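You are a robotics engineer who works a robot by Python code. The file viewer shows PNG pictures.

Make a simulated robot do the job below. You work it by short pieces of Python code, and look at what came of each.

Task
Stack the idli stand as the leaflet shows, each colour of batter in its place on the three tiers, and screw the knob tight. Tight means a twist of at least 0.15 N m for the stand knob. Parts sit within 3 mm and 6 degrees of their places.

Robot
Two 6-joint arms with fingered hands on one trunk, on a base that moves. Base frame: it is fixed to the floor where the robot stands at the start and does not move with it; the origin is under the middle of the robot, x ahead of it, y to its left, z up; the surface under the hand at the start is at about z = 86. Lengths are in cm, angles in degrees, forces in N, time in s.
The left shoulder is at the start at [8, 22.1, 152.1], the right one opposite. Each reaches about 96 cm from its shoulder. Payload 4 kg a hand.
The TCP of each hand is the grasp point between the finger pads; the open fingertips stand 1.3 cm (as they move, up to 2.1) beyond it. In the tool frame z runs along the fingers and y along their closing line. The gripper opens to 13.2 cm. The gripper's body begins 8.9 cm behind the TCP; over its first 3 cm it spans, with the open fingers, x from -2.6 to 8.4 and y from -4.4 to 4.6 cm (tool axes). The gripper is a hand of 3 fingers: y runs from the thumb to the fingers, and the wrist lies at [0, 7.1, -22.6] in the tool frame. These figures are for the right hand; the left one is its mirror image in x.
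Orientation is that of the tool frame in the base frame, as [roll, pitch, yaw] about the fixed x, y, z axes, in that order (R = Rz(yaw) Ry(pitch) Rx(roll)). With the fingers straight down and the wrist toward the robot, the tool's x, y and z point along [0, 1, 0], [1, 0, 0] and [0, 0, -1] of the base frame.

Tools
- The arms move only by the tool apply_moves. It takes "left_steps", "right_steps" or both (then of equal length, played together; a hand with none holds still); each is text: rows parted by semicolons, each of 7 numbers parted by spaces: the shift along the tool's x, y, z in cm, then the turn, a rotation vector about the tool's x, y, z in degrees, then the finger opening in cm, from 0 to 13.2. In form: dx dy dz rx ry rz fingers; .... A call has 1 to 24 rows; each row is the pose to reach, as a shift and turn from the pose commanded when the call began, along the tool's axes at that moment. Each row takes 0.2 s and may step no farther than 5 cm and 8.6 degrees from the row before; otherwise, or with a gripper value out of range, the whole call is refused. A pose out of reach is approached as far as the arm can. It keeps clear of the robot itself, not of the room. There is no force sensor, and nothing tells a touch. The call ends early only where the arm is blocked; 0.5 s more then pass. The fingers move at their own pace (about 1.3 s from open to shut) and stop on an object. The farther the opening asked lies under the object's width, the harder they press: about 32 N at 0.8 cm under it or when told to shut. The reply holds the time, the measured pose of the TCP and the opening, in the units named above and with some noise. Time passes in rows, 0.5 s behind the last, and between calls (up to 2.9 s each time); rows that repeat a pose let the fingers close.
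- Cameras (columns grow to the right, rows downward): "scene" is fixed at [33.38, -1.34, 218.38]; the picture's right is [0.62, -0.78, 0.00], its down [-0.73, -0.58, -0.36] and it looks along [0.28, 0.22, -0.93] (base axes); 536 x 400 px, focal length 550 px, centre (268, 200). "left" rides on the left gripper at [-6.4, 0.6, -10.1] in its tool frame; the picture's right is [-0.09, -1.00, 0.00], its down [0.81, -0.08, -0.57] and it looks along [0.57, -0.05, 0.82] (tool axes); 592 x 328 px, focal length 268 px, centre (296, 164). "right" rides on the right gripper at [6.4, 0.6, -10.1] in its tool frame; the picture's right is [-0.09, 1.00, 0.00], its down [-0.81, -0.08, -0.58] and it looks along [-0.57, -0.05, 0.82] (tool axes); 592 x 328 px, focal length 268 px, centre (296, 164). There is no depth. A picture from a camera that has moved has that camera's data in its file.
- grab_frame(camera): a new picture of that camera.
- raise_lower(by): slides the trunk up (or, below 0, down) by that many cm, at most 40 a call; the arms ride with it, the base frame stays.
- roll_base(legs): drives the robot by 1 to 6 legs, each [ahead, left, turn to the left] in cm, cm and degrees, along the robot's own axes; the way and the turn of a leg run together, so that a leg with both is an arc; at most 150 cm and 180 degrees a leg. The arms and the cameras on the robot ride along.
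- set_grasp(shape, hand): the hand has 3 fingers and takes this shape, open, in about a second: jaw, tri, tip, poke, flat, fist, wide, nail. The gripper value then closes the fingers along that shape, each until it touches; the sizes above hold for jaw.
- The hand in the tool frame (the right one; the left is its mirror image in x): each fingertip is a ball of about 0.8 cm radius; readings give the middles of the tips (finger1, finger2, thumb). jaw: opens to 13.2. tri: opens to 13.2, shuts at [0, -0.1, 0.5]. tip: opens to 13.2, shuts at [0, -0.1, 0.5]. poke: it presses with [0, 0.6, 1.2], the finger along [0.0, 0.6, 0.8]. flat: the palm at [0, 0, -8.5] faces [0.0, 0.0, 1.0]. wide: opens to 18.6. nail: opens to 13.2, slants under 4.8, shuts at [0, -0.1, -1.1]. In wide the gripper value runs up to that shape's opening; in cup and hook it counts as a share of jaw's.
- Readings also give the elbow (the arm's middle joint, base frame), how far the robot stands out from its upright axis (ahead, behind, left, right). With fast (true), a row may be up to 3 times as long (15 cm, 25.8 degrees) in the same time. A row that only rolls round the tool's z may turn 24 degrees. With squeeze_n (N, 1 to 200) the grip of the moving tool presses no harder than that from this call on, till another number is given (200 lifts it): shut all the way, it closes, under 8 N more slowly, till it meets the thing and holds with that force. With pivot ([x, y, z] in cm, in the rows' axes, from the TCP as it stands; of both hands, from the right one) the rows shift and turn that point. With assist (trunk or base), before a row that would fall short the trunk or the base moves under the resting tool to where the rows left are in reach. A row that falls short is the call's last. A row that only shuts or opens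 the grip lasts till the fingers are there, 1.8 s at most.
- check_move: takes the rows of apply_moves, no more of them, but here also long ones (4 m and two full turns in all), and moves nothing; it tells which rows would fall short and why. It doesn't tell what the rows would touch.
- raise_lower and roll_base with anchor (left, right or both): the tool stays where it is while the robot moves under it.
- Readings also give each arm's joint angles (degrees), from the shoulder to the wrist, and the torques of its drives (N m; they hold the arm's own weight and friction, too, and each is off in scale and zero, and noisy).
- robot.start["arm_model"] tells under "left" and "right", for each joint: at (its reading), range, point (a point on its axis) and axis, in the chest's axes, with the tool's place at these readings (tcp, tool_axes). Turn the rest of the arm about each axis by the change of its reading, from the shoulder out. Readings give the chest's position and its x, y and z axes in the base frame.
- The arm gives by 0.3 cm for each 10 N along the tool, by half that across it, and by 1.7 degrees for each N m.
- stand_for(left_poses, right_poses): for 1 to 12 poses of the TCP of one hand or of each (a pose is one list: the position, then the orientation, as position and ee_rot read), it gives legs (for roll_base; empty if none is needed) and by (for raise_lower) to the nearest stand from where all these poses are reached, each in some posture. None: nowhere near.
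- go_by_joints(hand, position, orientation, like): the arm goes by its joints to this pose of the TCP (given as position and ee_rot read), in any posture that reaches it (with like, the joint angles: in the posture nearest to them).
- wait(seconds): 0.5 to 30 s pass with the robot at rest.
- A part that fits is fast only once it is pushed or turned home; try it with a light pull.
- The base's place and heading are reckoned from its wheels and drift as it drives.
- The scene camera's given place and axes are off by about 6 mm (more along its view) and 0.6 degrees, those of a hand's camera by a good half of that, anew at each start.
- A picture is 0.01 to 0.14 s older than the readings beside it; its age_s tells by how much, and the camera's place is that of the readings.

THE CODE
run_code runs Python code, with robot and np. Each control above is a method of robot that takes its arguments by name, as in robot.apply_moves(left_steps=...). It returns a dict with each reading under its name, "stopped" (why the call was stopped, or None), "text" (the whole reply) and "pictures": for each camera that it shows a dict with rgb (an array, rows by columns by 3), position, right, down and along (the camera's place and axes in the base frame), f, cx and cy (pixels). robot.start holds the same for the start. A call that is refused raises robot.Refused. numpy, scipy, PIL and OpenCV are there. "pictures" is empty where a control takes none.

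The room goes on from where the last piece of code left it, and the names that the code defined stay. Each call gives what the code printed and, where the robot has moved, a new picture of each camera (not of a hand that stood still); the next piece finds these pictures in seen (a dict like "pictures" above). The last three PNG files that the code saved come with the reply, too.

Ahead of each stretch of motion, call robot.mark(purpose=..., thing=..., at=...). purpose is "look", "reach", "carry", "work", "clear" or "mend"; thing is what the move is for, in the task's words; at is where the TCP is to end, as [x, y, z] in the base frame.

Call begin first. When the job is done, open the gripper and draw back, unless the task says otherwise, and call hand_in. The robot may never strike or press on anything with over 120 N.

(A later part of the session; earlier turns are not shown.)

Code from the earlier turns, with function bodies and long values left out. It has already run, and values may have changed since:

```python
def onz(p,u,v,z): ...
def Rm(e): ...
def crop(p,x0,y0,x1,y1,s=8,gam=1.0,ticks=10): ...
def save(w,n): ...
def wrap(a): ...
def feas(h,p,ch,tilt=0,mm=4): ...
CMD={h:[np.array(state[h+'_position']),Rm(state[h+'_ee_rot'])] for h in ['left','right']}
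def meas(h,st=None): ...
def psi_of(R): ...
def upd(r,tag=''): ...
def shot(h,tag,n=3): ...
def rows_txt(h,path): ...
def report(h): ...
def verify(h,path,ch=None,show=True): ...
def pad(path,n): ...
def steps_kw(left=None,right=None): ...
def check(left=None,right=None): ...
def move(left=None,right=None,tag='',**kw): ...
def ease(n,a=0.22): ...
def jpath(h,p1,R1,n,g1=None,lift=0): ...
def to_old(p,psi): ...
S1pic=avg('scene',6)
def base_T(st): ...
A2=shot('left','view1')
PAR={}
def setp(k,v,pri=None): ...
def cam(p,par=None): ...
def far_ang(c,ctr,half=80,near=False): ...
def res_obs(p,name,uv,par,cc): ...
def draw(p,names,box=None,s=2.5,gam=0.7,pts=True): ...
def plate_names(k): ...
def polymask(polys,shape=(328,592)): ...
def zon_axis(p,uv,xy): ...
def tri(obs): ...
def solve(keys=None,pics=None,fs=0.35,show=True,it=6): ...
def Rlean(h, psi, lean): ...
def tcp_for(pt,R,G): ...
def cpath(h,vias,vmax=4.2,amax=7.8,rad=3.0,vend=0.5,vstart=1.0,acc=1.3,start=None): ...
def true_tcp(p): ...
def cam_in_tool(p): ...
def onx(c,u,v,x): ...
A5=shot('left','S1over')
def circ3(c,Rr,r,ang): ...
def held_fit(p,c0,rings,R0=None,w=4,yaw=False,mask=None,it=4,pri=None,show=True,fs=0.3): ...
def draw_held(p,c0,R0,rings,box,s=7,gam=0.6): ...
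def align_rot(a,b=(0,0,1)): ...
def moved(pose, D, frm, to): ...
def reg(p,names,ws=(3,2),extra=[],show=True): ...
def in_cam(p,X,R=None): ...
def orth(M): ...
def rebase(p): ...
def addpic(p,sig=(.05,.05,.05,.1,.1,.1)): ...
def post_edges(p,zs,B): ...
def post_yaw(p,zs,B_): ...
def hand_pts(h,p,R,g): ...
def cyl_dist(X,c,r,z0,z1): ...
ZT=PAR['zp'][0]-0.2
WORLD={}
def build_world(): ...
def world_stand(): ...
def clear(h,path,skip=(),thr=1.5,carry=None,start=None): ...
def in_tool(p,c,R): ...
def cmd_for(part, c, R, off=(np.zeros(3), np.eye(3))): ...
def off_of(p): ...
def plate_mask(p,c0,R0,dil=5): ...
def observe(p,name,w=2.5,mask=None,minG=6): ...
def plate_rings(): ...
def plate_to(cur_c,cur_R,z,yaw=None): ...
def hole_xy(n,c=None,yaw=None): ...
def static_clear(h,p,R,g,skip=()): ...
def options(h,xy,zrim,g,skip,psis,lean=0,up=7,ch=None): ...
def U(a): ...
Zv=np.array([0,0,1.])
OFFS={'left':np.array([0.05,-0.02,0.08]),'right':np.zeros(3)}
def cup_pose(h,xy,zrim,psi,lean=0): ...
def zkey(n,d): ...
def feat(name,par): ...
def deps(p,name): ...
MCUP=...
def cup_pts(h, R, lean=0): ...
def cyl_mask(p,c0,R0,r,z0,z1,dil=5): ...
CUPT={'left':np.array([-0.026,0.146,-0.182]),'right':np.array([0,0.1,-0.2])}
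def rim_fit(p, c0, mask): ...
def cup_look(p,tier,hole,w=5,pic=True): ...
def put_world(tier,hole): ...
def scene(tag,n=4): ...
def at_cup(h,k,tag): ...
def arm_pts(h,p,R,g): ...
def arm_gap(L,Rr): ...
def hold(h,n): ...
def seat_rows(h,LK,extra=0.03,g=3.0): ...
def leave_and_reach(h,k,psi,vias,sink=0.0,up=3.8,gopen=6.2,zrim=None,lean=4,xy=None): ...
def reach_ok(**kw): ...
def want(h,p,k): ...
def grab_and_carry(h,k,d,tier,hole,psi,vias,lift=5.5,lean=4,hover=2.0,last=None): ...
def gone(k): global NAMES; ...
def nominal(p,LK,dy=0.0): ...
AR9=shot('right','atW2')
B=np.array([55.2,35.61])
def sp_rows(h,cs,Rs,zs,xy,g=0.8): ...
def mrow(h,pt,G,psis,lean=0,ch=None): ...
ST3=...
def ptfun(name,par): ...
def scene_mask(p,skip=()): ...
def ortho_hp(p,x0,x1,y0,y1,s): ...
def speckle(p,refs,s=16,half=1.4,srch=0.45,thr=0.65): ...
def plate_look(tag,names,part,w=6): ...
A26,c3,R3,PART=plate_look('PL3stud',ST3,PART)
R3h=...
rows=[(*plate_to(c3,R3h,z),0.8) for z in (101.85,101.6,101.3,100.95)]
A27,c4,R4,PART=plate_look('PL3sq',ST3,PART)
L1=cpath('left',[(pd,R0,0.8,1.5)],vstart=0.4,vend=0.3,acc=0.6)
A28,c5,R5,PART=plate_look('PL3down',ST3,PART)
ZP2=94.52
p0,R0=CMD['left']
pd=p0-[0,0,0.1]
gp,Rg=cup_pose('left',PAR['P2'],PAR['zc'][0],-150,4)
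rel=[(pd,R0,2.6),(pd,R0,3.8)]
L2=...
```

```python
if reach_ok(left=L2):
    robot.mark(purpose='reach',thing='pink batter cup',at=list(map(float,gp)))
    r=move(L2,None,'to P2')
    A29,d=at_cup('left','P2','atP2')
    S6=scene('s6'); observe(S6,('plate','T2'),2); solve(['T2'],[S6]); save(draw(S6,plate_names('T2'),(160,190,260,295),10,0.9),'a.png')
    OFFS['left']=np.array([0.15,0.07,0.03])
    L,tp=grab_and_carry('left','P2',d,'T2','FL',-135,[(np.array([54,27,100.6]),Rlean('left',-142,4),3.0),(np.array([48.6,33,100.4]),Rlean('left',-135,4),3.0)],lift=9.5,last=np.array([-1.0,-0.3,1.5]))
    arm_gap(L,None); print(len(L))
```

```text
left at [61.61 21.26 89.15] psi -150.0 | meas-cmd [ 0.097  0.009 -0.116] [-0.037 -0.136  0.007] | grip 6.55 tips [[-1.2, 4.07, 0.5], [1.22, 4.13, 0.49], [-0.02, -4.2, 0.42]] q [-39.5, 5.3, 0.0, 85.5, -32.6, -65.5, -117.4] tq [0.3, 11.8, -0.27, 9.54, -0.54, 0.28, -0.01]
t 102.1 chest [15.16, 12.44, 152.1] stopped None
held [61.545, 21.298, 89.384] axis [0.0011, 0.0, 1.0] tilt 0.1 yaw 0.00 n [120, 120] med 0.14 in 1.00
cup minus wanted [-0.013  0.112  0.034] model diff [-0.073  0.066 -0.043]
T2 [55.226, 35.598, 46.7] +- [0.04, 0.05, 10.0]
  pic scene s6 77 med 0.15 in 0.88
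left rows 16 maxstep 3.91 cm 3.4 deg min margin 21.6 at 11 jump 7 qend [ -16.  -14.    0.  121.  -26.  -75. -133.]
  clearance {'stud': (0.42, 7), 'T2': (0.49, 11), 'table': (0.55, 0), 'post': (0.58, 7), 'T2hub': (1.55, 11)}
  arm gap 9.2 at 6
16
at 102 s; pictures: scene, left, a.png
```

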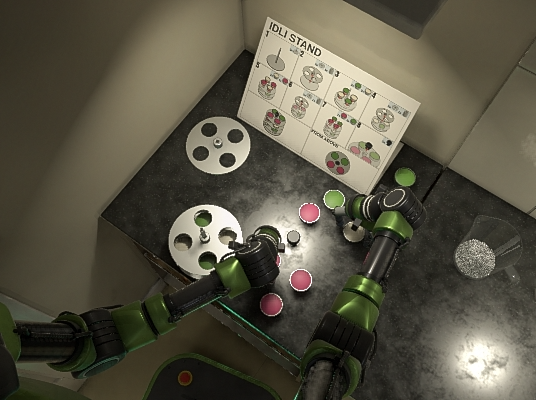

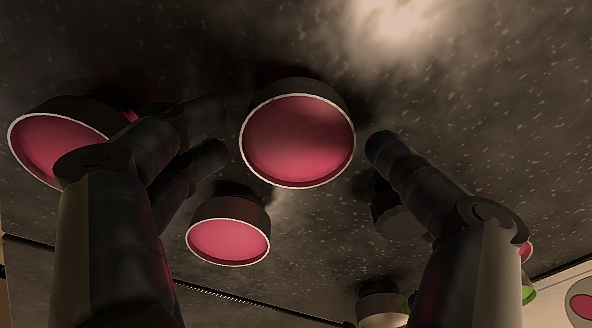

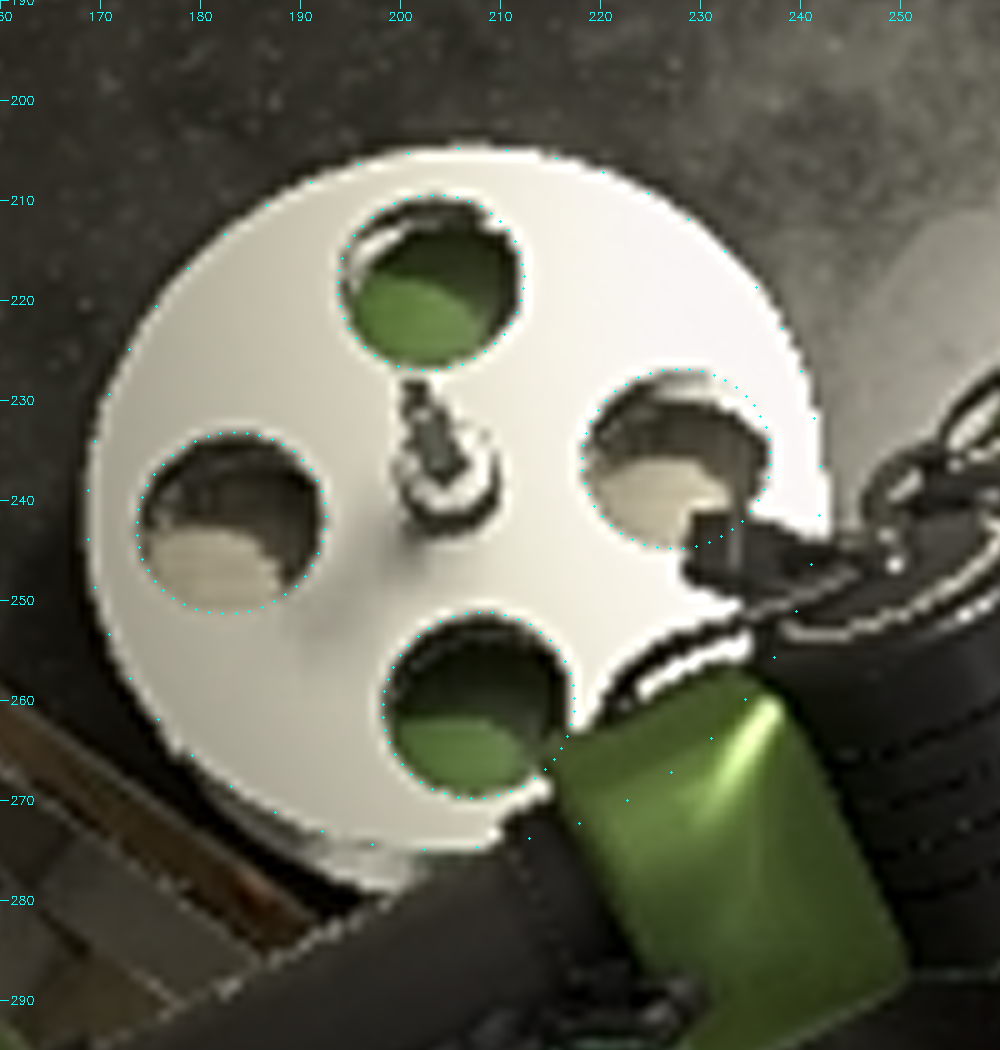

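```python
L,tp=grab_and_carry('left','P2',d,'T2','FL',-135,[(np.array([52.5,25.5,100.6]),Rlean('left',-140,4),3.0),(np.array([47.3,32.5,100.4]),Rlean('left',-135,4),3.0)],lift=9.5,last=np.array([-1.3,-0.3,1.5]))
if reach_ok(left=L):
    robot.mark(purpose='carry',thing='pink batter cup',at=list(map(float,tp-[0,0,2.0])))
    r=move(L,None,'P2 to FL',squeeze_n=8); gone('P2')
    A30=shot('left','P2pre'); addpic(A30)
    LK=cup_look(A30,'T2','FL')
```

```text
left rows 17 maxstep 3.81 cm 3.8 deg min margin 19.9 at 12 jump 7 qend [ -16.  -14.    0.  121.  -26.  -75. -133.]
  clearance {'T2': (0.49, 12), 'table': (0.53, 0), 'T2hub': (1.55, 12)}
left at [51.34 39.3  98.04] psi -134.9 | meas-cmd [ 0.103  0.071 -0.009] [-0.071 -0.071  0.1  ] | grip 4.7 tips [[-1.23, 3.17, 0.51], [1.18, 3.21, 0.48], [-0.04, -3.1, 0.44]] q [-16.6, -14.1, 0.0, 120.4, -26.1, -75.4, -132.7] tq [0.16, 4.92, 0.02, 10.74, -0.44, 0.39, 0.05]
t 106.8 chest [15.05, 12.55, 152.0] stopped None
held [51.23, 39.101, 98.315] axis [-0.0072, -0.0061, 1.0] tilt 0.5 yaw -0.00 n [60, 79] med 0.15 in 0.95
held [55.153, 35.654, 94.557] axis [-0.0009, -0.0005, 1.0] tilt 0.1 yaw 46.61 n [154, 42, 29, 30, 88] med 0.13 in 0.95
hole [51.302 39.296 94.555] foot-hole [-0.049 -0.175  0.56 ] cup in tool [ 0.099  0.213 -0.244] meas off [0.085 0.08  0.015]
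at 107 s; pictures: scene, left, a.png
```

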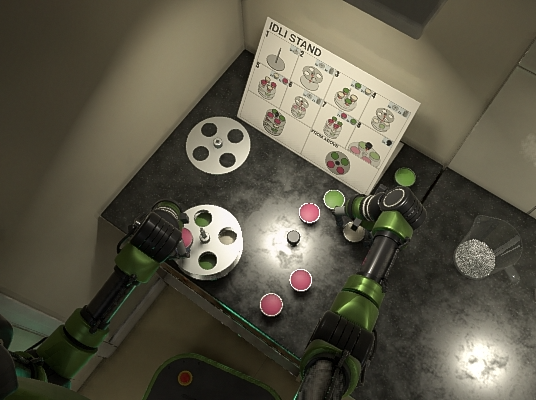

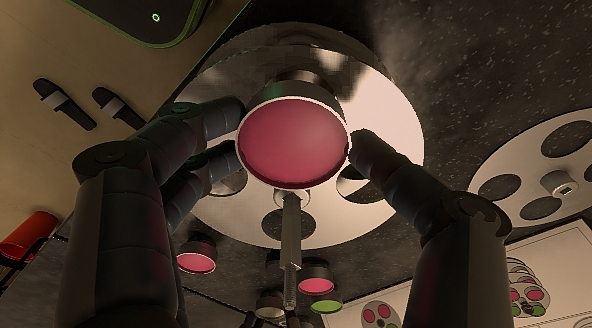

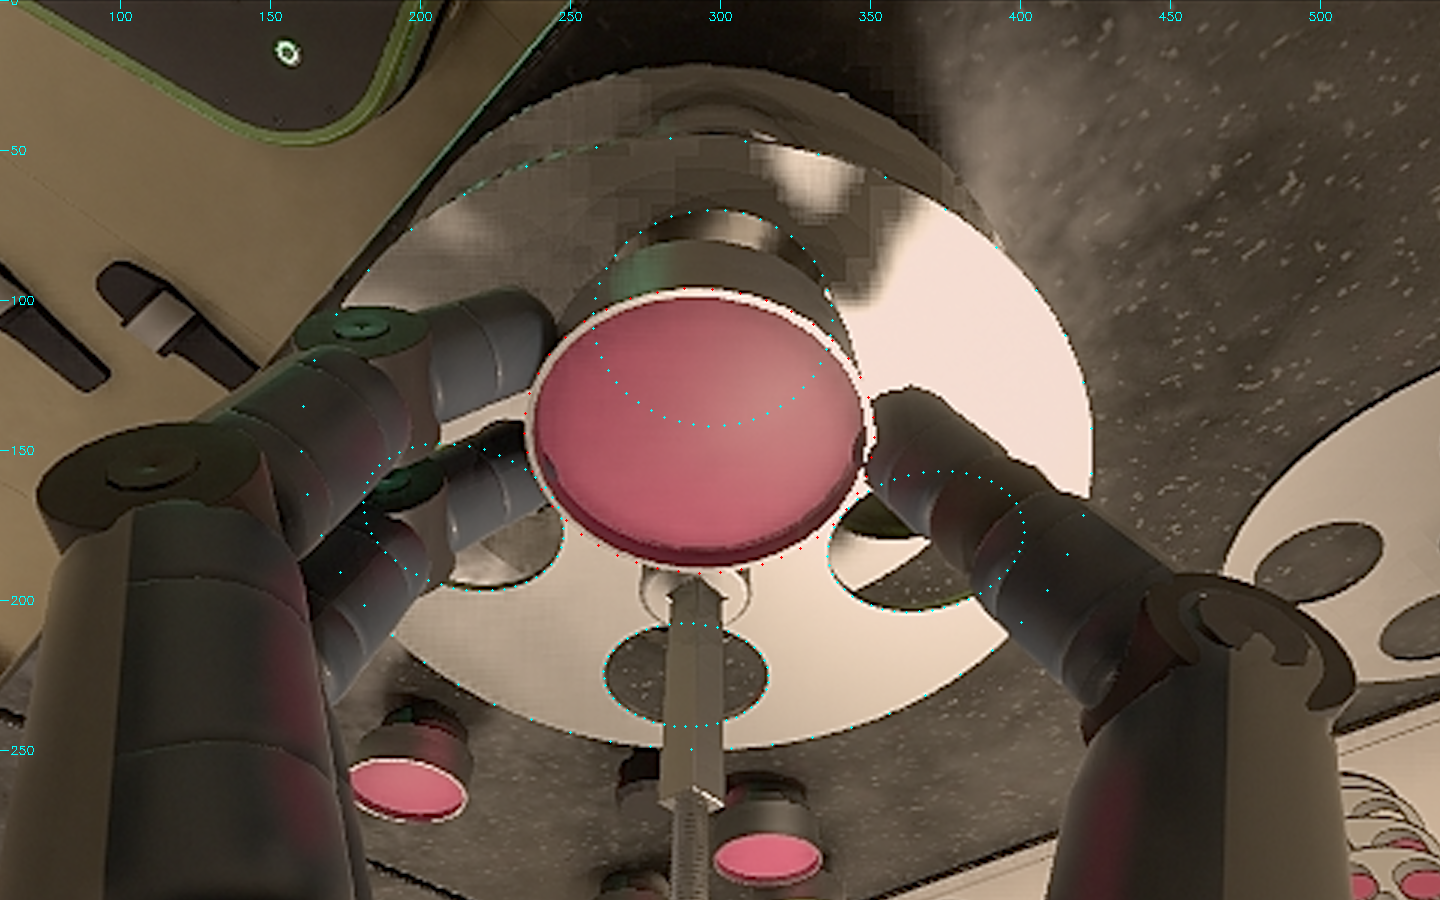

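```python
r=move(seat_rows('left',LK),None,'P2 seat')
A31=shot('left','P2seat'); addpic(A31)
LK2=cup_look(A31,'T2','FL',pic=False); put_world('T2','FL')
PAR['T2'][:]=[55.2,35.6,46.6]; PAR['zT2'][:]=94.53
p0,R0=CMD['left']; RPK=Rlean('left',-138,4)
rel=[(p0,R0,5.6),(p0,R0,6.2)]
L=rel+cpath('left',[(p0+[-0.2,0.2,3.8],R0,6.2,2.0),(np.array([53.5,54,100.5]),RPK,4.5)],start=rel[-1],rad=1.9)
verify('left',L); clear('left',L[1:],thr=2.5,start=L[1])
AR9['mask']=MCUP['right']; reg(AR9,[('cup','G2'),('cup','P1'),('circ','S3','zs','rs'),('cup','P3')]); d=want('right',AR9,'W2'); print(d)
OFFS['right']=np.array([0.1,-0.05,-0.2])
Rr,tp=grab_and_carry('right','W2',d,'T2','FR',-54,[(np.array([64,19,100.4]),Rlean('right',-65,4),3.0)],lift=6.5,last=np.array([0.8,-2.5,1.6]))
arm_gap(L,Rr); print(len(L),len(Rr),reach_ok(left=L,right=Rr))
```

```text
left at [51.35 39.51 96.11] psi -134.8 | meas-cmd [0.043 0.089 0.022] [-0.022 -0.029  0.165] | grip 4.7 tips [[-1.23, 3.17, 0.51], [1.18, 3.21, 0.48], [-0.04, -3.1, 0.44]] q [-15.9, -14.2, 0.0, 117.2, -25.9, -72.4, -131.9] tq [0.83, 4.59, 0.28, 10.21, -0.43, 0.35, 0.12]
t 108.2 chest [15.03, 12.56, 152.0] stopped None
held [51.303, 39.306, 96.352] axis [-0.0142, 0.0117, 0.9998] tilt 1.1 yaw 0.00 n [56, 79] med 0.15 in 0.99
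held [55.184, 35.61, 94.65] axis [-0.0135, 0.0092, 0.9999] tilt 0.9 yaw 46.66 n [147, 74, 0, 49, 79] med 0.15 in 0.96
hole [51.33  39.248 94.564] foot-hole [ 0.018  0.02  -1.412] cup in tool [ 0.1    0.21  -0.229] meas off [0.083 0.09  0.026]
left rows 10 maxstep 3.79 cm 0.8 deg min margin 9.7 at 9 jump 7 qend [  10.   -5.    0.  116.   -8.  -72. -162.]
  clearance {'T2': (0.2, 0), 'T2FL': (0.49, 1), 'wall': (2.2, 8)}
d_rightatW2 [-0.036, -0.047, 0.046, 0.088, 0.117, -0.031] +- [0.01, 0.0, 0.01, 0.06, 0.03, 0.03]
  pic right atW2 183 med 0.18 in 0.96
[-0.219  0.134 -0.189]
right rows 19 maxstep 3.90 cm 4.1 deg min margin 9.3 at 11 jump 8 qend [-34.  10.   0.  96.  40. -96. 113.]
  clearance {'table': (0.33, 0), 'T2': (0.73, 14), 'T2hub': (1.59, 14), 'T2FL': (1.99, 14)}
  arm gap 10.7 at 18
10 19 True
at 108 s; pictures: scene, left
```

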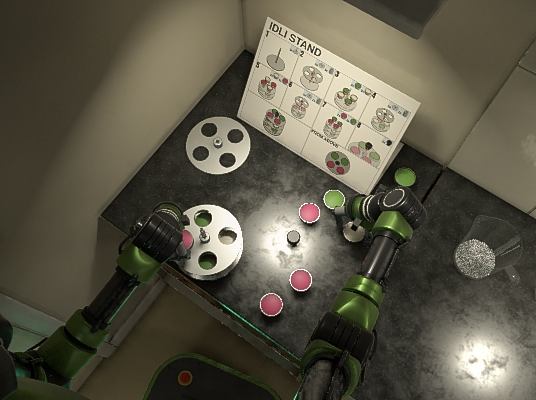

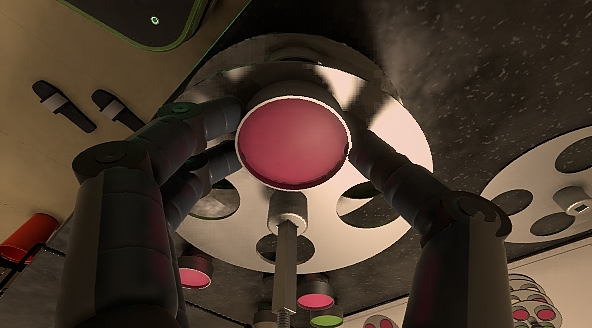

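```python
L=rel+cpath('left',[(p0+[-0.2,0.2,3.8],R0,6.2,2.0),(np.array([52.5,53.5,100.5]),Rlean('left',-128,4),4.5)],start=rel[-1],rad=1.9)
verify('left',L); clear('left',L[1:],thr=3,start=L[1]); arm_gap(L,Rr)
def right_look(tag,tier,hole,white=False):
    p=shot('right',tag); addpic(p)
    LK=cup_look(p,tier,hole); N=nominal(p,LK,0.02)
    t,R=true_tcp(p); dev=R.T@(LK[0]-t)-CUPT['right']
    use=LK if (not white and np.abs(dev).max()<0.17) else N
    print('using','fit' if use is LK else 'nominal'); return p,use
if reach_ok(left=L,right=Rr):
    robot.mark(purpose='carry',thing='white batter cup',at=list(map(float,tp-[0,0,2.0])))
    r=move(L,Rr,'W2 to FR',squeeze_n=8); gone('W2')
    AR10,LK=right_look('W2pre','T2','FR',True)
```

```text
left rows 10 maxstep 3.68 cm 1.9 deg min margin 21.3 at 9 jump 6 qend [   8.   -6.    0.  118.  -16.  -74. -151.]
  clearance {'T2': (0.2, 0), 'T2FL': (0.49, 1)}
  arm gap 9.8 at 18
left at [ 52.48  53.36 100.35] psi -128.0 | meas-cmd [-0.02 -0.14 -0.15] [ 0.017 -0.14   0.007] | grip 4.54 tips [[-1.24, 3.12, 0.53], [1.23, 3.1, 0.49], [-0.04, -3.1, 0.44]] q [7.3, -6.8, 0.0, 117.6, -16.1, -73.5, -150.0] tq [-0.27, 8.32, 0.4, 9.31, -0.34, 0.32, 0.03]
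right at [51.54 31.73 98.  ] psi -54.2 | meas-cmd [ 0.091 -0.137 -0.289] [ 0.014 -0.36  -0.187] | grip 4.63 tips [[1.27, 2.99, 0.48], [-1.15, 3.23, 0.5], [0.07, -3.1, 0.35]] q [-34.3, 9.3, 0.0, 95.3, 39.5, -95.1, 112.3] tq [1.25, 10.39, -0.5, 4.04, 0.37, 0.17, 0.3]
t 113.8 chest [15.02, 12.67, 152.12] stopped None
held [51.145, 31.492, 97.66] axis [0.0782, 0.0045, 0.9969] tilt 4.5 yaw -0.04 n [75, 20] med 0.20 in 0.77
held [55.186, 35.655, 94.791] axis [-0.0291, 0.0251, 0.9993] tilt 2.2 yaw 47.23 n [21, 0, 42, 40] med 0.14 in 0.84
hole [51.586 31.764 94.784] foot-hole [-0.692 -0.286 -0.315] cup in tool [-0.425  0.004  0.41 ] meas off [ 0.058 -0.106 -0.247]
nominal foot-hole [ 0.02  -0.101  0.28 ]
using nominal
at 114 s; pictures: scene, right, left, a.png
```

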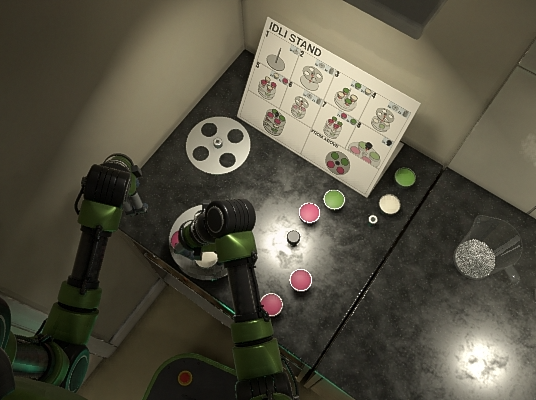

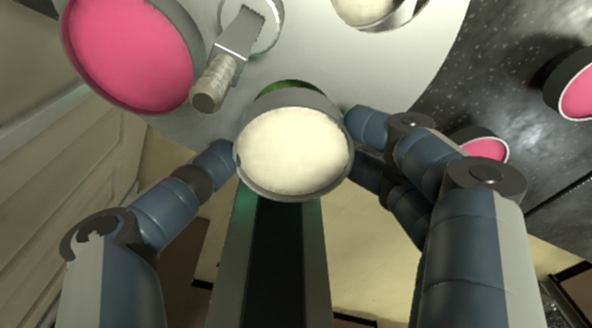

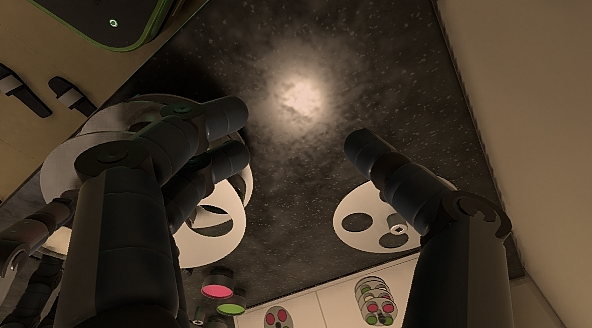

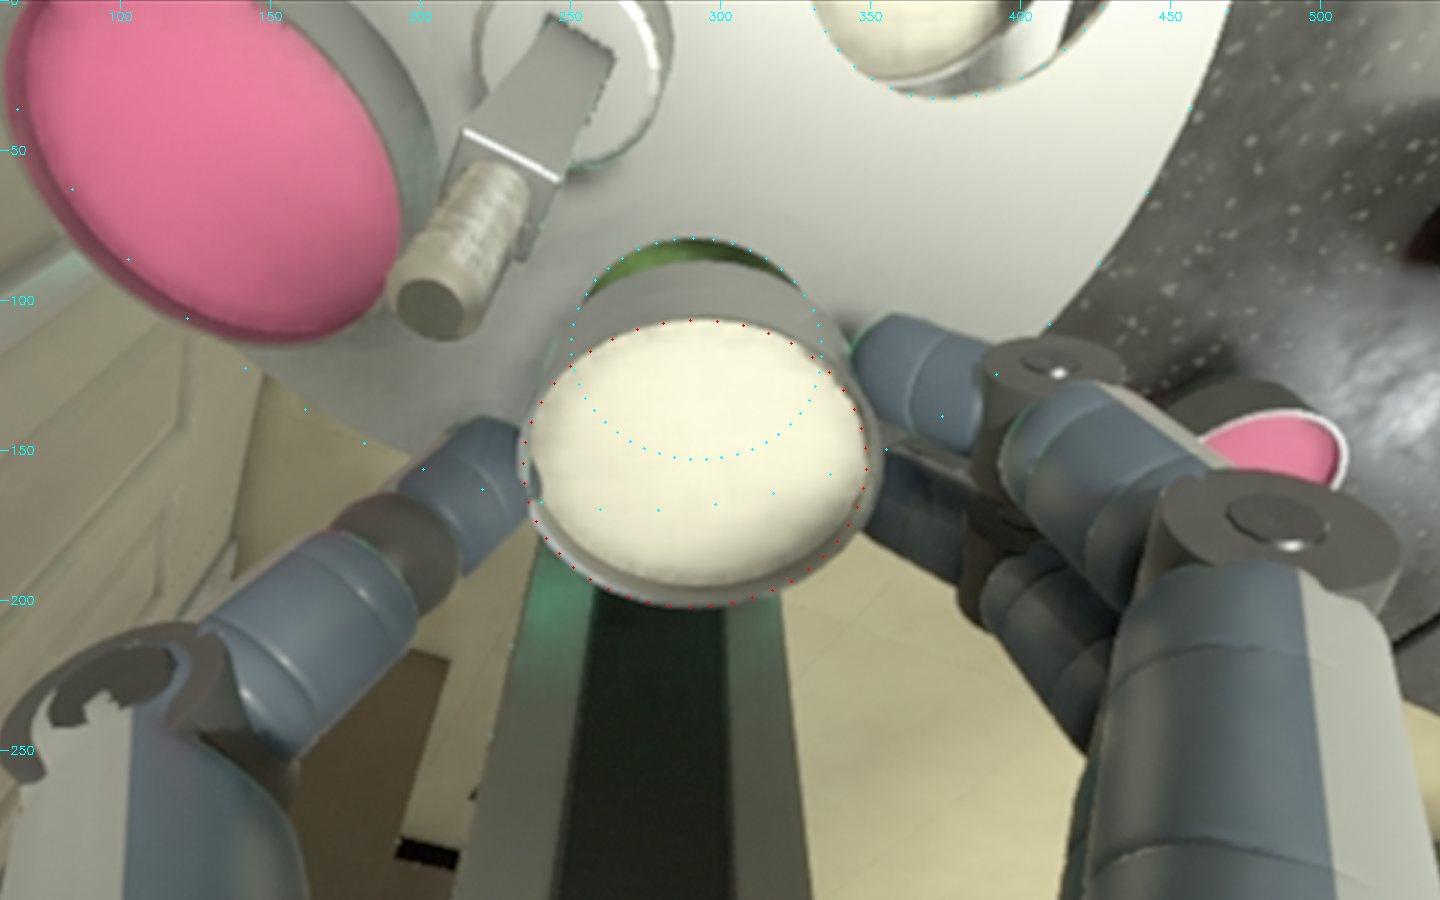

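```python
r=move(None,seat_rows('right',LK,extra=-0.12),'W2 seat')
AR11,LK2=right_look('W2seat','T2','FR',True); put_world('T2','FR')
options('right',PAR['W1'],PAR['zc'][0],6.6,['W1'],range(-160,-120,5),lean=4,up=7)
options('right',PAR['W1'],PAR['zc'][0],6.6,['W1'],range(-160,-110,5),lean=0,up=7)
options('right',PAR['P1'],PAR['zc'][0],6.6,['P1'],range(-130,-50,10),lean=4,up=10)
```

```text
right at [51.51 31.87 96.29] psi -54.1 | meas-cmd [ 0.106 -0.121 -0.163] [ 0.176 -0.538 -0.106] | grip 4.59 tips [[1.27, 2.99, 0.48], [-1.15, 3.23, 0.5], [0.07, -3.1, 0.35]] q [-34.9, 9.1, 0.0, 92.8, 38.0, -92.6, 110.8] tq [1.18, 9.97, -0.54, 3.82, 0.28, 0.23, 0.25]
t 115.1 chest [15.02, 12.67, 152.12] stopped None
held [51.137, 31.639, 95.797] axis [0.0567, 0.003, 0.9984] tilt 3.3 yaw -0.02 n [75, 21] med 0.24 in 0.78
held [55.195, 35.777, 94.653] axis [-0.0257, 0.029, 0.9992] tilt 2.2 yaw 46.14 n [26, 0, 0, 44] med 0.18 in 0.87
hole [51.522 31.956 94.67 ] foot-hole [-0.567 -0.326 -2.068] cup in tool [-0.456 -0.013  0.462] meas off [ 0.124 -0.072 -0.221]
nominal foot-hole [ 0.163 -0.174 -1.411]
using nominal
-160:S3 0.2 m12/6 | -155:S3 0.5 m21/13 | -150:S3 0.8 m29/20 | -145:S3 1.2 m26/26 | -140:S3 1.5 m21/33 | -135:leaflet 1.2 m-99/39 | -130:leaflet 0.9 m-99/44 | -125:leaflet 0.5 m-99/42
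-160:S3 0.1 m8/4 | -155:S3 0.4 m17/11 | -150:S3 0.8 m25/18 | -145:S3 1.2 m32/25 | -140:leaflet 1.3 m30/31 | -135:leaflet 0.9 m27/38 | -130:leaflet 0.6 m23/43 | -125:leaflet 0.4 m17/47 | -120:leaflet 0.1 m-99/45 | -115:leaflet 0.0 m-99/43
-130:knob 1.7 m25/17 | -120:knob 2.4 m37/28 | -110:knob 3.2 m48/38 | -100:G2 2.9 m48/34 | -90:G2 2.1 m43/29 | -80:G2 1.3 m38/24 | -70:G2 0.5 m34/19 | -60:G2 -0.2 m30/14
at 115 s; pictures: scene, right, a.png
```

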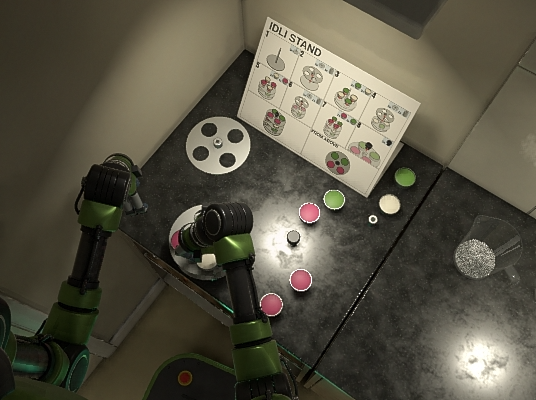

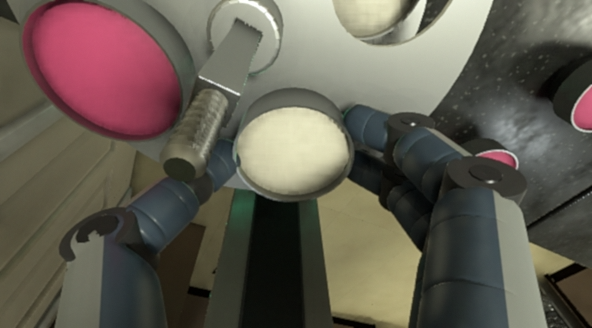

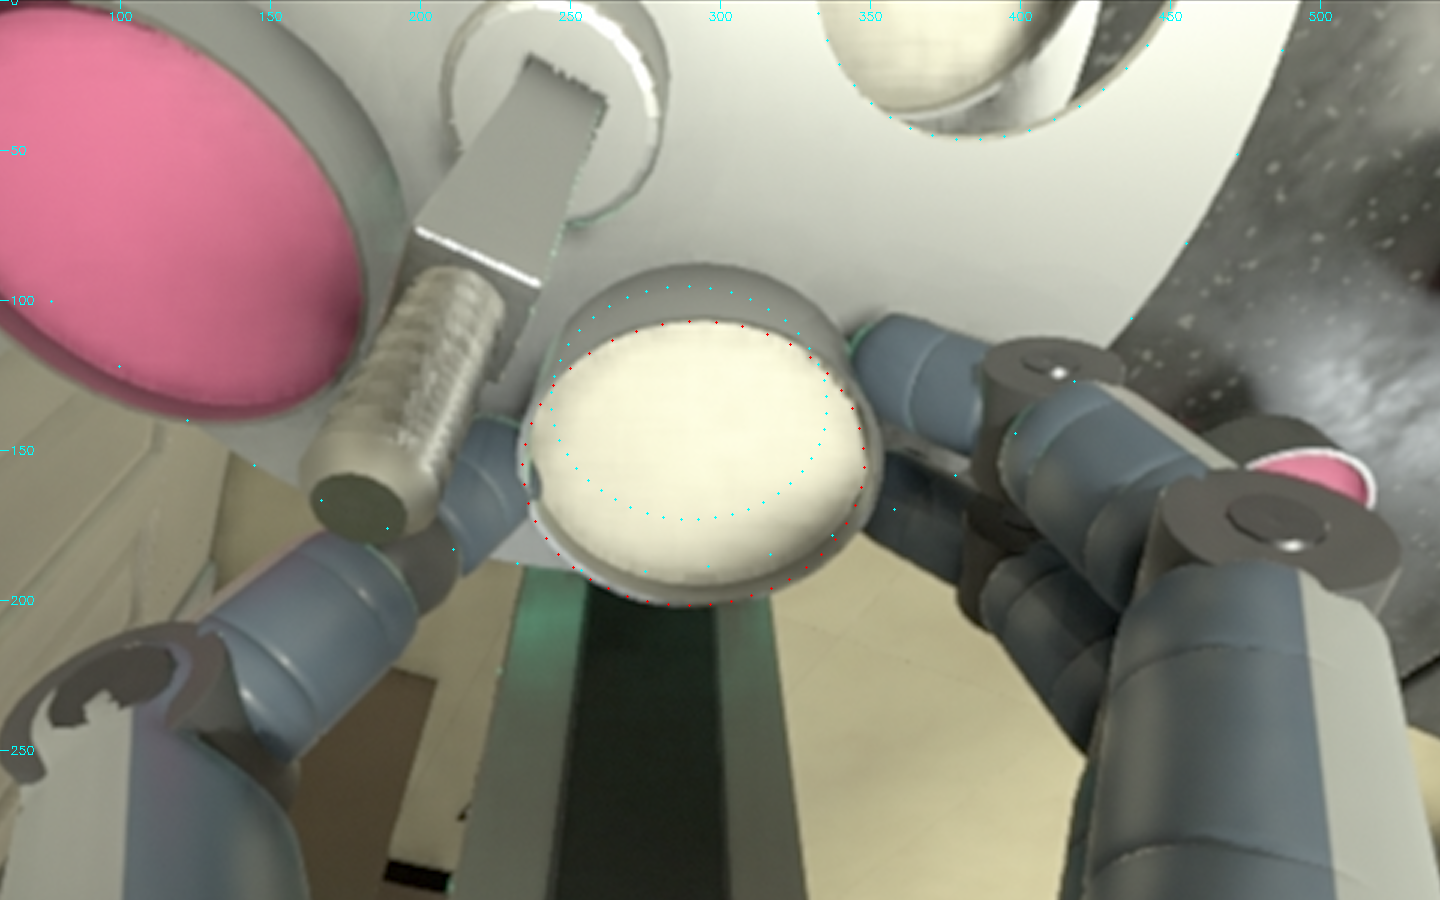

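```python
print('BR',onz(cam(A2),244,278,ZT),onz(cam(S1pic),367.1,197.9,ZT))
TR=tri([(A5,(229.5,323.5)),(S1pic,(421.1,103.6))]); print('TR',TR)
print('BL',onz(cam(S1pic),236.9,116.1,ZT),'back',onz(cam(S1pic),404,143,ZT))
LF=np.array([onz(cam(S1pic),367.1,197.9,ZT),onz(cam(S1pic),236.9,116.1,ZT),[0,0,0],TR[0]]); bk=onz(cam(S1pic),404,143,ZT)
LFP=np.array([LF[0]+(LF[1]-LF[0])*u+(LF[3]-LF[0])*v for u in np.linspace(0,1,43) for v in np.linspace(0,1,45)]+[bk*(1-v)+LF[3]*v for v in np.linspace(0,1,45)])
options('right',PAR['W1'],PAR['zc'][0],6.6,['W1'],range(-155,-130,3),lean=4,up=7)
OFFS['right']=np.array([0.25,-0.08,0.05])
Rr,gp=leave_and_reach('right','W1',-143,[(np.array([55,25,100.2]),Rlean('right',-62,4),6.6),(np.array([80,8,97]),Rlean('right',-130,4),6.6)],sink=0.05)
arm_gap(None,Rr); print(len(Rr),reach_ok(right=Rr))
```

```text
BR [91.389 11.857 86.206] [91.085 12.226 86.206]
TR (array([105.871,  12.963, 112.637]), [array([-0.186, -0.095]), array([-0.086, -0.172])])
BL [89.105 54.367 86.206] back [110.474  13.419  86.206]
-155:S3 0.5 m21/13 | -152:S3 0.7 m26/17 | -149:S3 0.9 m29/21 | -146:S3 1.1 m27/25 | -143:S3 1.3 m25/29 | -140:S3 1.5 m21/33 | -137:leaflet 1.6 m17/36 | -134:leaflet 1.3 m-99/40 | -131:leaflet 1.1 m-99/43
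right rows 23 maxstep 4.11 cm 7.6 deg min margin 15.3 at 5 jump 10 qend [  8.  42.   0.  29.  34. -41. 132.]
  clearance {'T2FR': (0.35, 0), 'T2': (0.48, 0), 'W1': (0.54, 21), 'T2FL': (0.96, 0), 'S3': (1.11, 21), 'table': (1.56, 21), 'stud': (1.73, 0)}
  arm gap 9.1 at 3
23 True
at 115 s; pictures: scene
```

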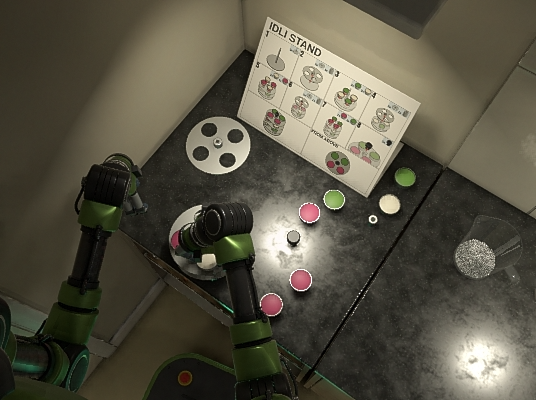

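```python
robot.mark(purpose='reach',thing='white batter cup',at=list(map(float,gp)))
r=move(None,Rr,'to W1')
AR12,dR=at_cup('right','W1','atW1'); d=dR.copy(); d[2]=want('right',AR12,'W1')[2]; print(d,want('right',AR12,'W1'))
OFFS['right']=np.array([0.05,-0.05,-0.25])
Rr,tp=grab_and_carry('right','W1',d,'T2','BL',-58,[(np.array([83,7,97]),Rlean('right',-125,4),3.0),(np.array([68,29,100.4]),Rlean('right',-75,4),3.0)],lift=5.5,last=np.array([3.5,0,1.6]))
arm_gap(None,Rr); print(len(Rr))
```

```text
right at [91.81  6.58 89.14] psi -142.8 | meas-cmd [ 0.135  0.039 -0.026] [-0.218 -0.54   0.18 ] | grip 6.5 tips [[1.18, 4.0, 0.53], [-1.18, 4.19, 0.6], [-0.07, -4.2, 0.37]] q [8.0, 41.6, 0.0, 29.4, 33.5, -40.6, 131.8] tq [1.13, 17.63, -0.65, 3.72, 0.12, 0.31, 0.32]
t 121.9 chest [15.09, 12.58, 152.05] stopped None
held [91.948, 6.445, 89.313] axis [0.0043, -0.0062, 1.0] tilt 0.4 yaw 0.00 n [120, 114] med 0.30 in 0.77
cup minus wanted [ 0.143 -0.088 -0.061] model diff [ 0.09  -0.006 -0.114]
[ 0.143 -0.088  0.053] [ 0.053 -0.082  0.053]
right rows 23 maxstep 3.83 cm 7.5 deg min margin 23.9 at 16 jump 11 qend [-34.  26.   0.  72.  39. -88. 111.]
  clearance {'table': (0.46, 0), 'T2': (0.78, 18), 'S3': (1.31, 0), 'T2hub': (1.59, 18)}
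  arm gap 6.1 at 22
23
at 122 s; pictures: scene, right
```

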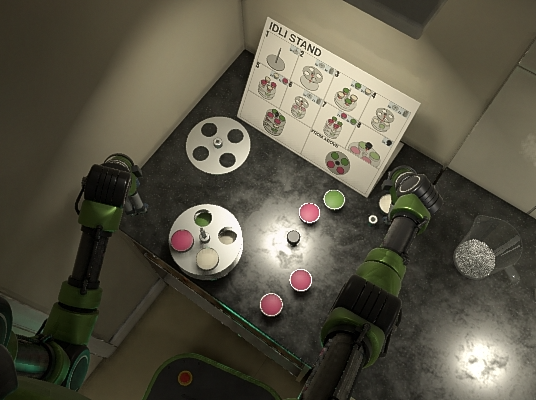

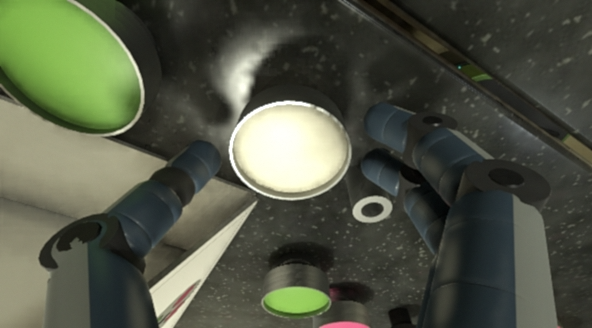

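```python
d[2]=0.0
Rr,tp=grab_and_carry('right','W1',d,'T2','BL',-58,[(np.array([83,7,97]),Rlean('right',-125,4),3.0),(np.array([68,29,100.4]),Rlean('right',-75,4),3.0)],lift=5.5,last=np.array([3.5,0,1.6]))
if reach_ok(right=Rr):
    robot.mark(purpose='carry',thing='white batter cup',at=list(map(float,tp-[0,0,2.0])))
    r=move(None,Rr,'W1 to BL',squeeze_n=8); gone('W1')
    AR13,LK=right_look('W1pre','T2','BL',True)
```

```text
right rows 23 maxstep 3.83 cm 7.5 deg min margin 23.9 at 16 jump 11 qend [-34.  26.   0.  72.  39. -88. 111.]
  clearance {'table': (0.4, 0), 'T2': (0.78, 18), 'S3': (1.3, 0), 'T2hub': (1.59, 18)}
right at [59.   39.46 98.08] psi -58.1 | meas-cmd [ 0.212 -0.109 -0.259] [-0.063 -0.275 -0.086] | grip 4.52 tips [[1.22, 3.09, 0.51], [-1.21, 3.1, 0.58], [0.06, -3.11, 0.41]] q [-33.5, 25.6, 0.0, 72.1, 38.8, -87.8, 110.4] tq [1.57, 15.0, -0.63, 4.23, 0.44, 0.06, 0.25]
t 128.2 chest [15.12, 12.75, 152.07] stopped None
held [59.046, 39.359, 98.242] axis [-0.0046, -0.0219, 0.9998] tilt 1.3 yaw 0.01 n [71, 46] med 0.35 in 0.82
held [55.253, 35.714, 94.67] axis [-0.0296, -0.0025, 0.9996] tilt 1.7 yaw 47.49 n [107, 18, 0] med 0.20 in 0.75
hole [58.833 39.62  94.786] foot-hole [ 0.228 -0.191  0.257] cup in tool [-0.062  0.173 -0.139] meas off [ 0.212 -0.036 -0.24 ]
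nominal foot-hole [ 0.256 -0.198  0.336]
using nominal
at 128 s; pictures: scene, right, a.png
```

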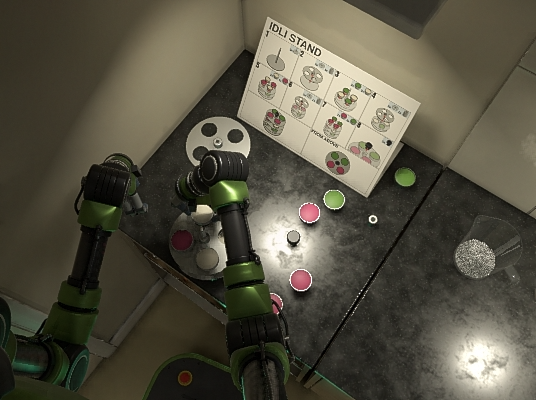

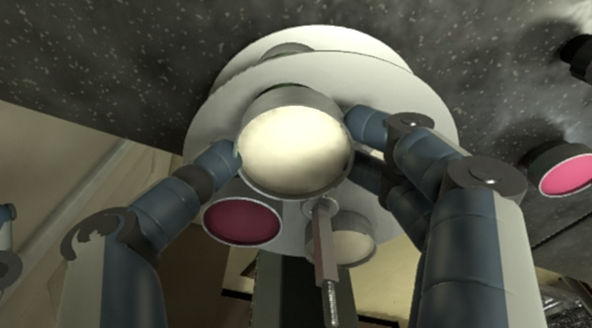

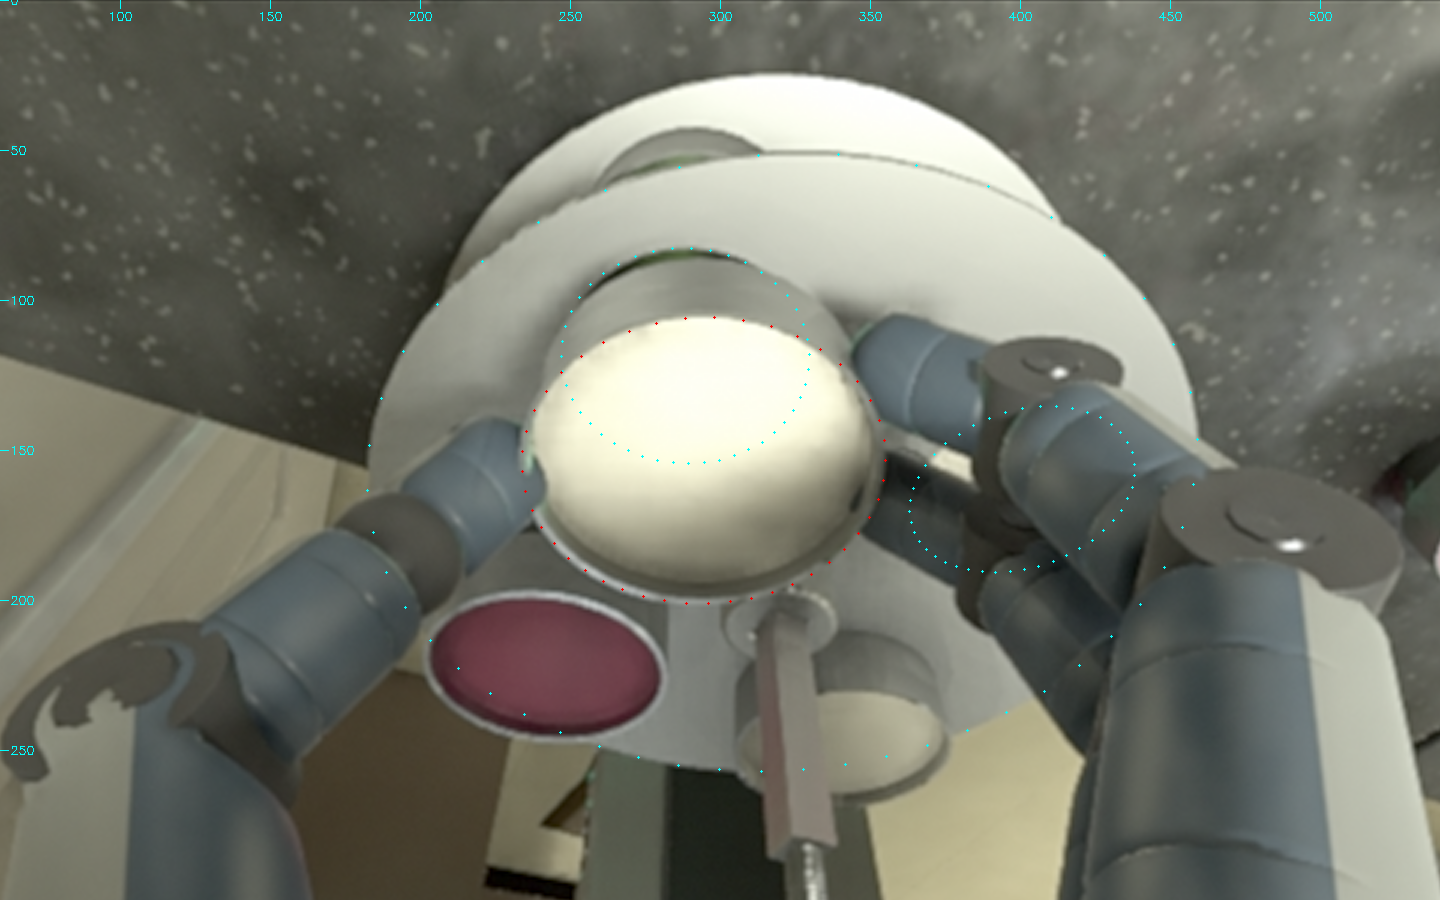

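```python
LK=(LK[0],LK[1],LK[2]+[0.03,-0.03,0],LK[3],LK[4])
r=move(None,seat_rows('right',LK,extra=-0.12),'W1 seat')
AR14,LK2=right_look('W1seat','T2','BL',True); put_world('T2','BL')
options('right',hole_xy('BR',PAR['T2'],46.6),ZP2+1.77,6.1,['T2'],range(-125,-90,5),lean=4,up=4)
OFFS['right']=np.array([0.18,-0.05,0.05])
Rr,gp=leave_and_reach('right','P1',-112,[(np.array([65,38,100.2]),Rlean('right',-64,4),6.6)],sink=0.05)
arm_gap(None,Rr); print(len(Rr))
```

```text
right at [58.77 39.68 96.35] psi -58.1 | meas-cmd [ 0.237 -0.046 -0.098] [-0.17  -0.241 -0.069] | grip 4.52 tips [[1.22, 3.09, 0.51], [-1.21, 3.1, 0.58], [0.06, -3.11, 0.41]] q [-34.2, 24.9, 0.0, 70.4, 38.1, -85.1, 109.0] tq [1.06, 15.17, -0.58, 3.85, 0.38, 0.29, 0.23]
t 129.5 chest [15.11, 12.75, 152.07] stopped None
held [58.53, 39.432, 96.249] axis [0.0106, 0.0024, 0.9999] tilt 0.6 yaw -0.01 n [80, 43] med 0.28 in 0.70
held [55.246, 35.677, 94.587] axis [-0.0287, 0.0019, 0.9996] tilt 1.7 yaw 41.35 n [104, 2, 10] med 0.19 in 0.79
hole [59.224 39.178 94.695] foot-hole [-0.728  0.247 -1.645] cup in tool [-0.238  0.107  0.13 ] meas off [ 0.148 -0.073 -0.081]
nominal foot-hole [-0.403  0.37  -1.304]
using nominal
-125:T2BL 1.3 m-2/-3 | -120:T2BL 0.9 m4/2 | -115:T2BL 0.6 m10/8 | -110:T2BL 0.3 m16/14 | -105:T2BL 0.0 m21/19 | -100:T2BL -0.2 m27/24 | -95:T2BL -0.3 m32/29
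right rows 17 maxstep 3.70 cm 7.8 deg min margin 25.2 at 4 jump 4 qend [ -8.  23.   0.  61.  34. -61. 126.]
  clearance {'T2BL': (0.2, 0), 'T2': (0.52, 0), 'P1': (0.66, 15), 'table': (1.56, 15)}
  arm gap 5.3 at 2
17
at 130 s; pictures: scene, right, a.png
```

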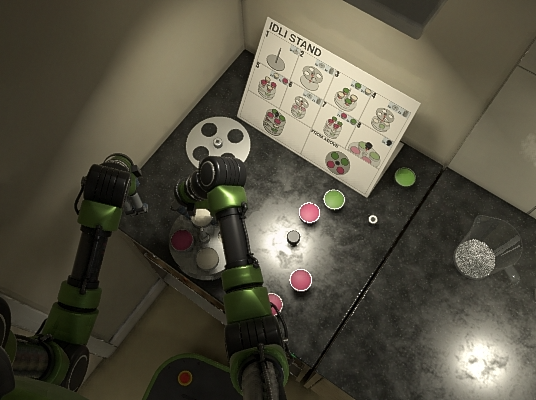

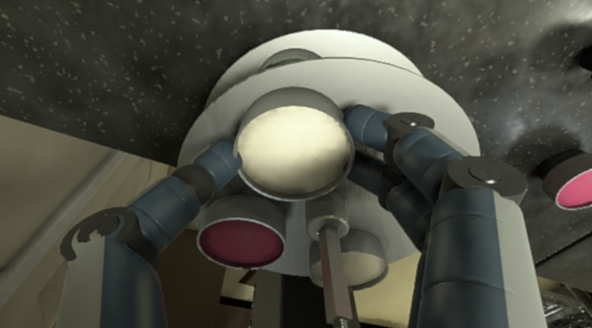

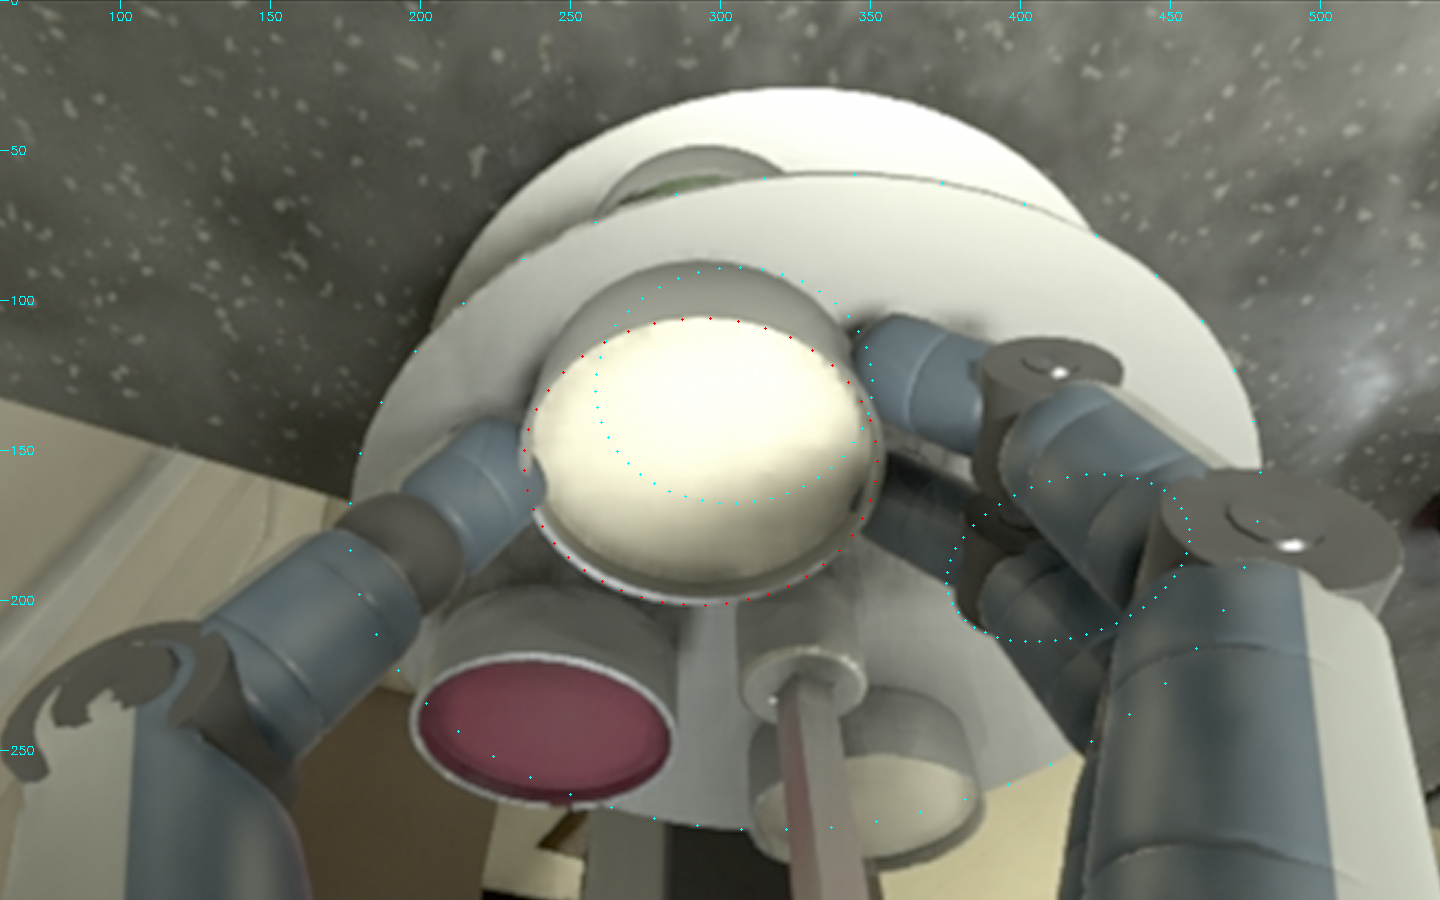

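```python
Rr,gp=leave_and_reach('right','P1',-112,[(np.array([65,38,100.2]),Rlean('right',-64,4),6.6)],sink=0.1)
if reach_ok(right=Rr):
    robot.mark(purpose='reach',thing='pink batter cup',at=list(map(float,gp)))
    r=move(None,Rr,'to P1')
    AR15,dR=at_cup('right','P1','atP1'); d=dR.copy(); d[2]=(want('right',AR15,'P1')[2]+dR[2])/2; print(d,want('right',AR15,'P1'))
    OFFS['right']=np.array([0.15,-0.08,-0.12])
    Rr,tp=grab_and_carry('right','P1',d,'T2','BR',-115,[(np.array([69,25.5,100.2]),Rlean('right',-114,4),3.0)],lift=7,last=np.array([1.5,-1.2,1.6]))
    arm_gap(None,Rr); print(len(Rr))
    S7=scene('s7'); save(crop(S7,160,190,260,295,9,0.9),'a.png')
```

```text
right rows 17 maxstep 3.70 cm 7.8 deg min margin 25.3 at 4 jump 4 qend [ -8.  23.   0.  61.  34. -61. 126.]
  clearance {'T2BL': (0.2, 0), 'T2': (0.47, 0), 'P1': (0.66, 15), 'table': (1.56, 15)}
right at [77.47 21.24 89.21] psi -111.7 | meas-cmd [0.073 0.106 0.044] [-0.223 -0.557  0.3  ] | grip 6.54 tips [[1.17, 4.14, 0.5], [-1.25, 4.09, 0.64], [-0.01, -4.15, 0.41]] q [-7.9, 23.1, 0.0, 61.2, 34.1, -60.0, 125.5] tq [1.4, 14.31, -0.53, 4.11, 0.25, 0.2, 0.24]
t 134.8 chest [15.15, 12.6, 152.17] stopped None
held [77.533, 21.113, 89.278] axis [-0.0012, 0.0035, 1.0] tilt 0.2 yaw 0.00 n [97, 118] med 0.14 in 0.95
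cup minus wanted [ 0.092  0.009 -0.125] model diff [ 0.009  0.073 -0.149]
[ 0.092  0.009 -0.05 ] [ 0.082 -0.064  0.025]
right rows 15 maxstep 3.91 cm 0.8 deg min margin 8.6 at 14 jump 8 qend [-32.   8.   0.  98.  15. -68. 163.]
  clearance {'table': (0.37, 0), 'T2': (0.65, 10), 'T2hub': (1.39, 10), 'T2BL': (1.55, 10), 'post': (1.96, 10)}
  arm gap 13.3 at 14
15
at 135 s; pictures: scene, right, a.png
```

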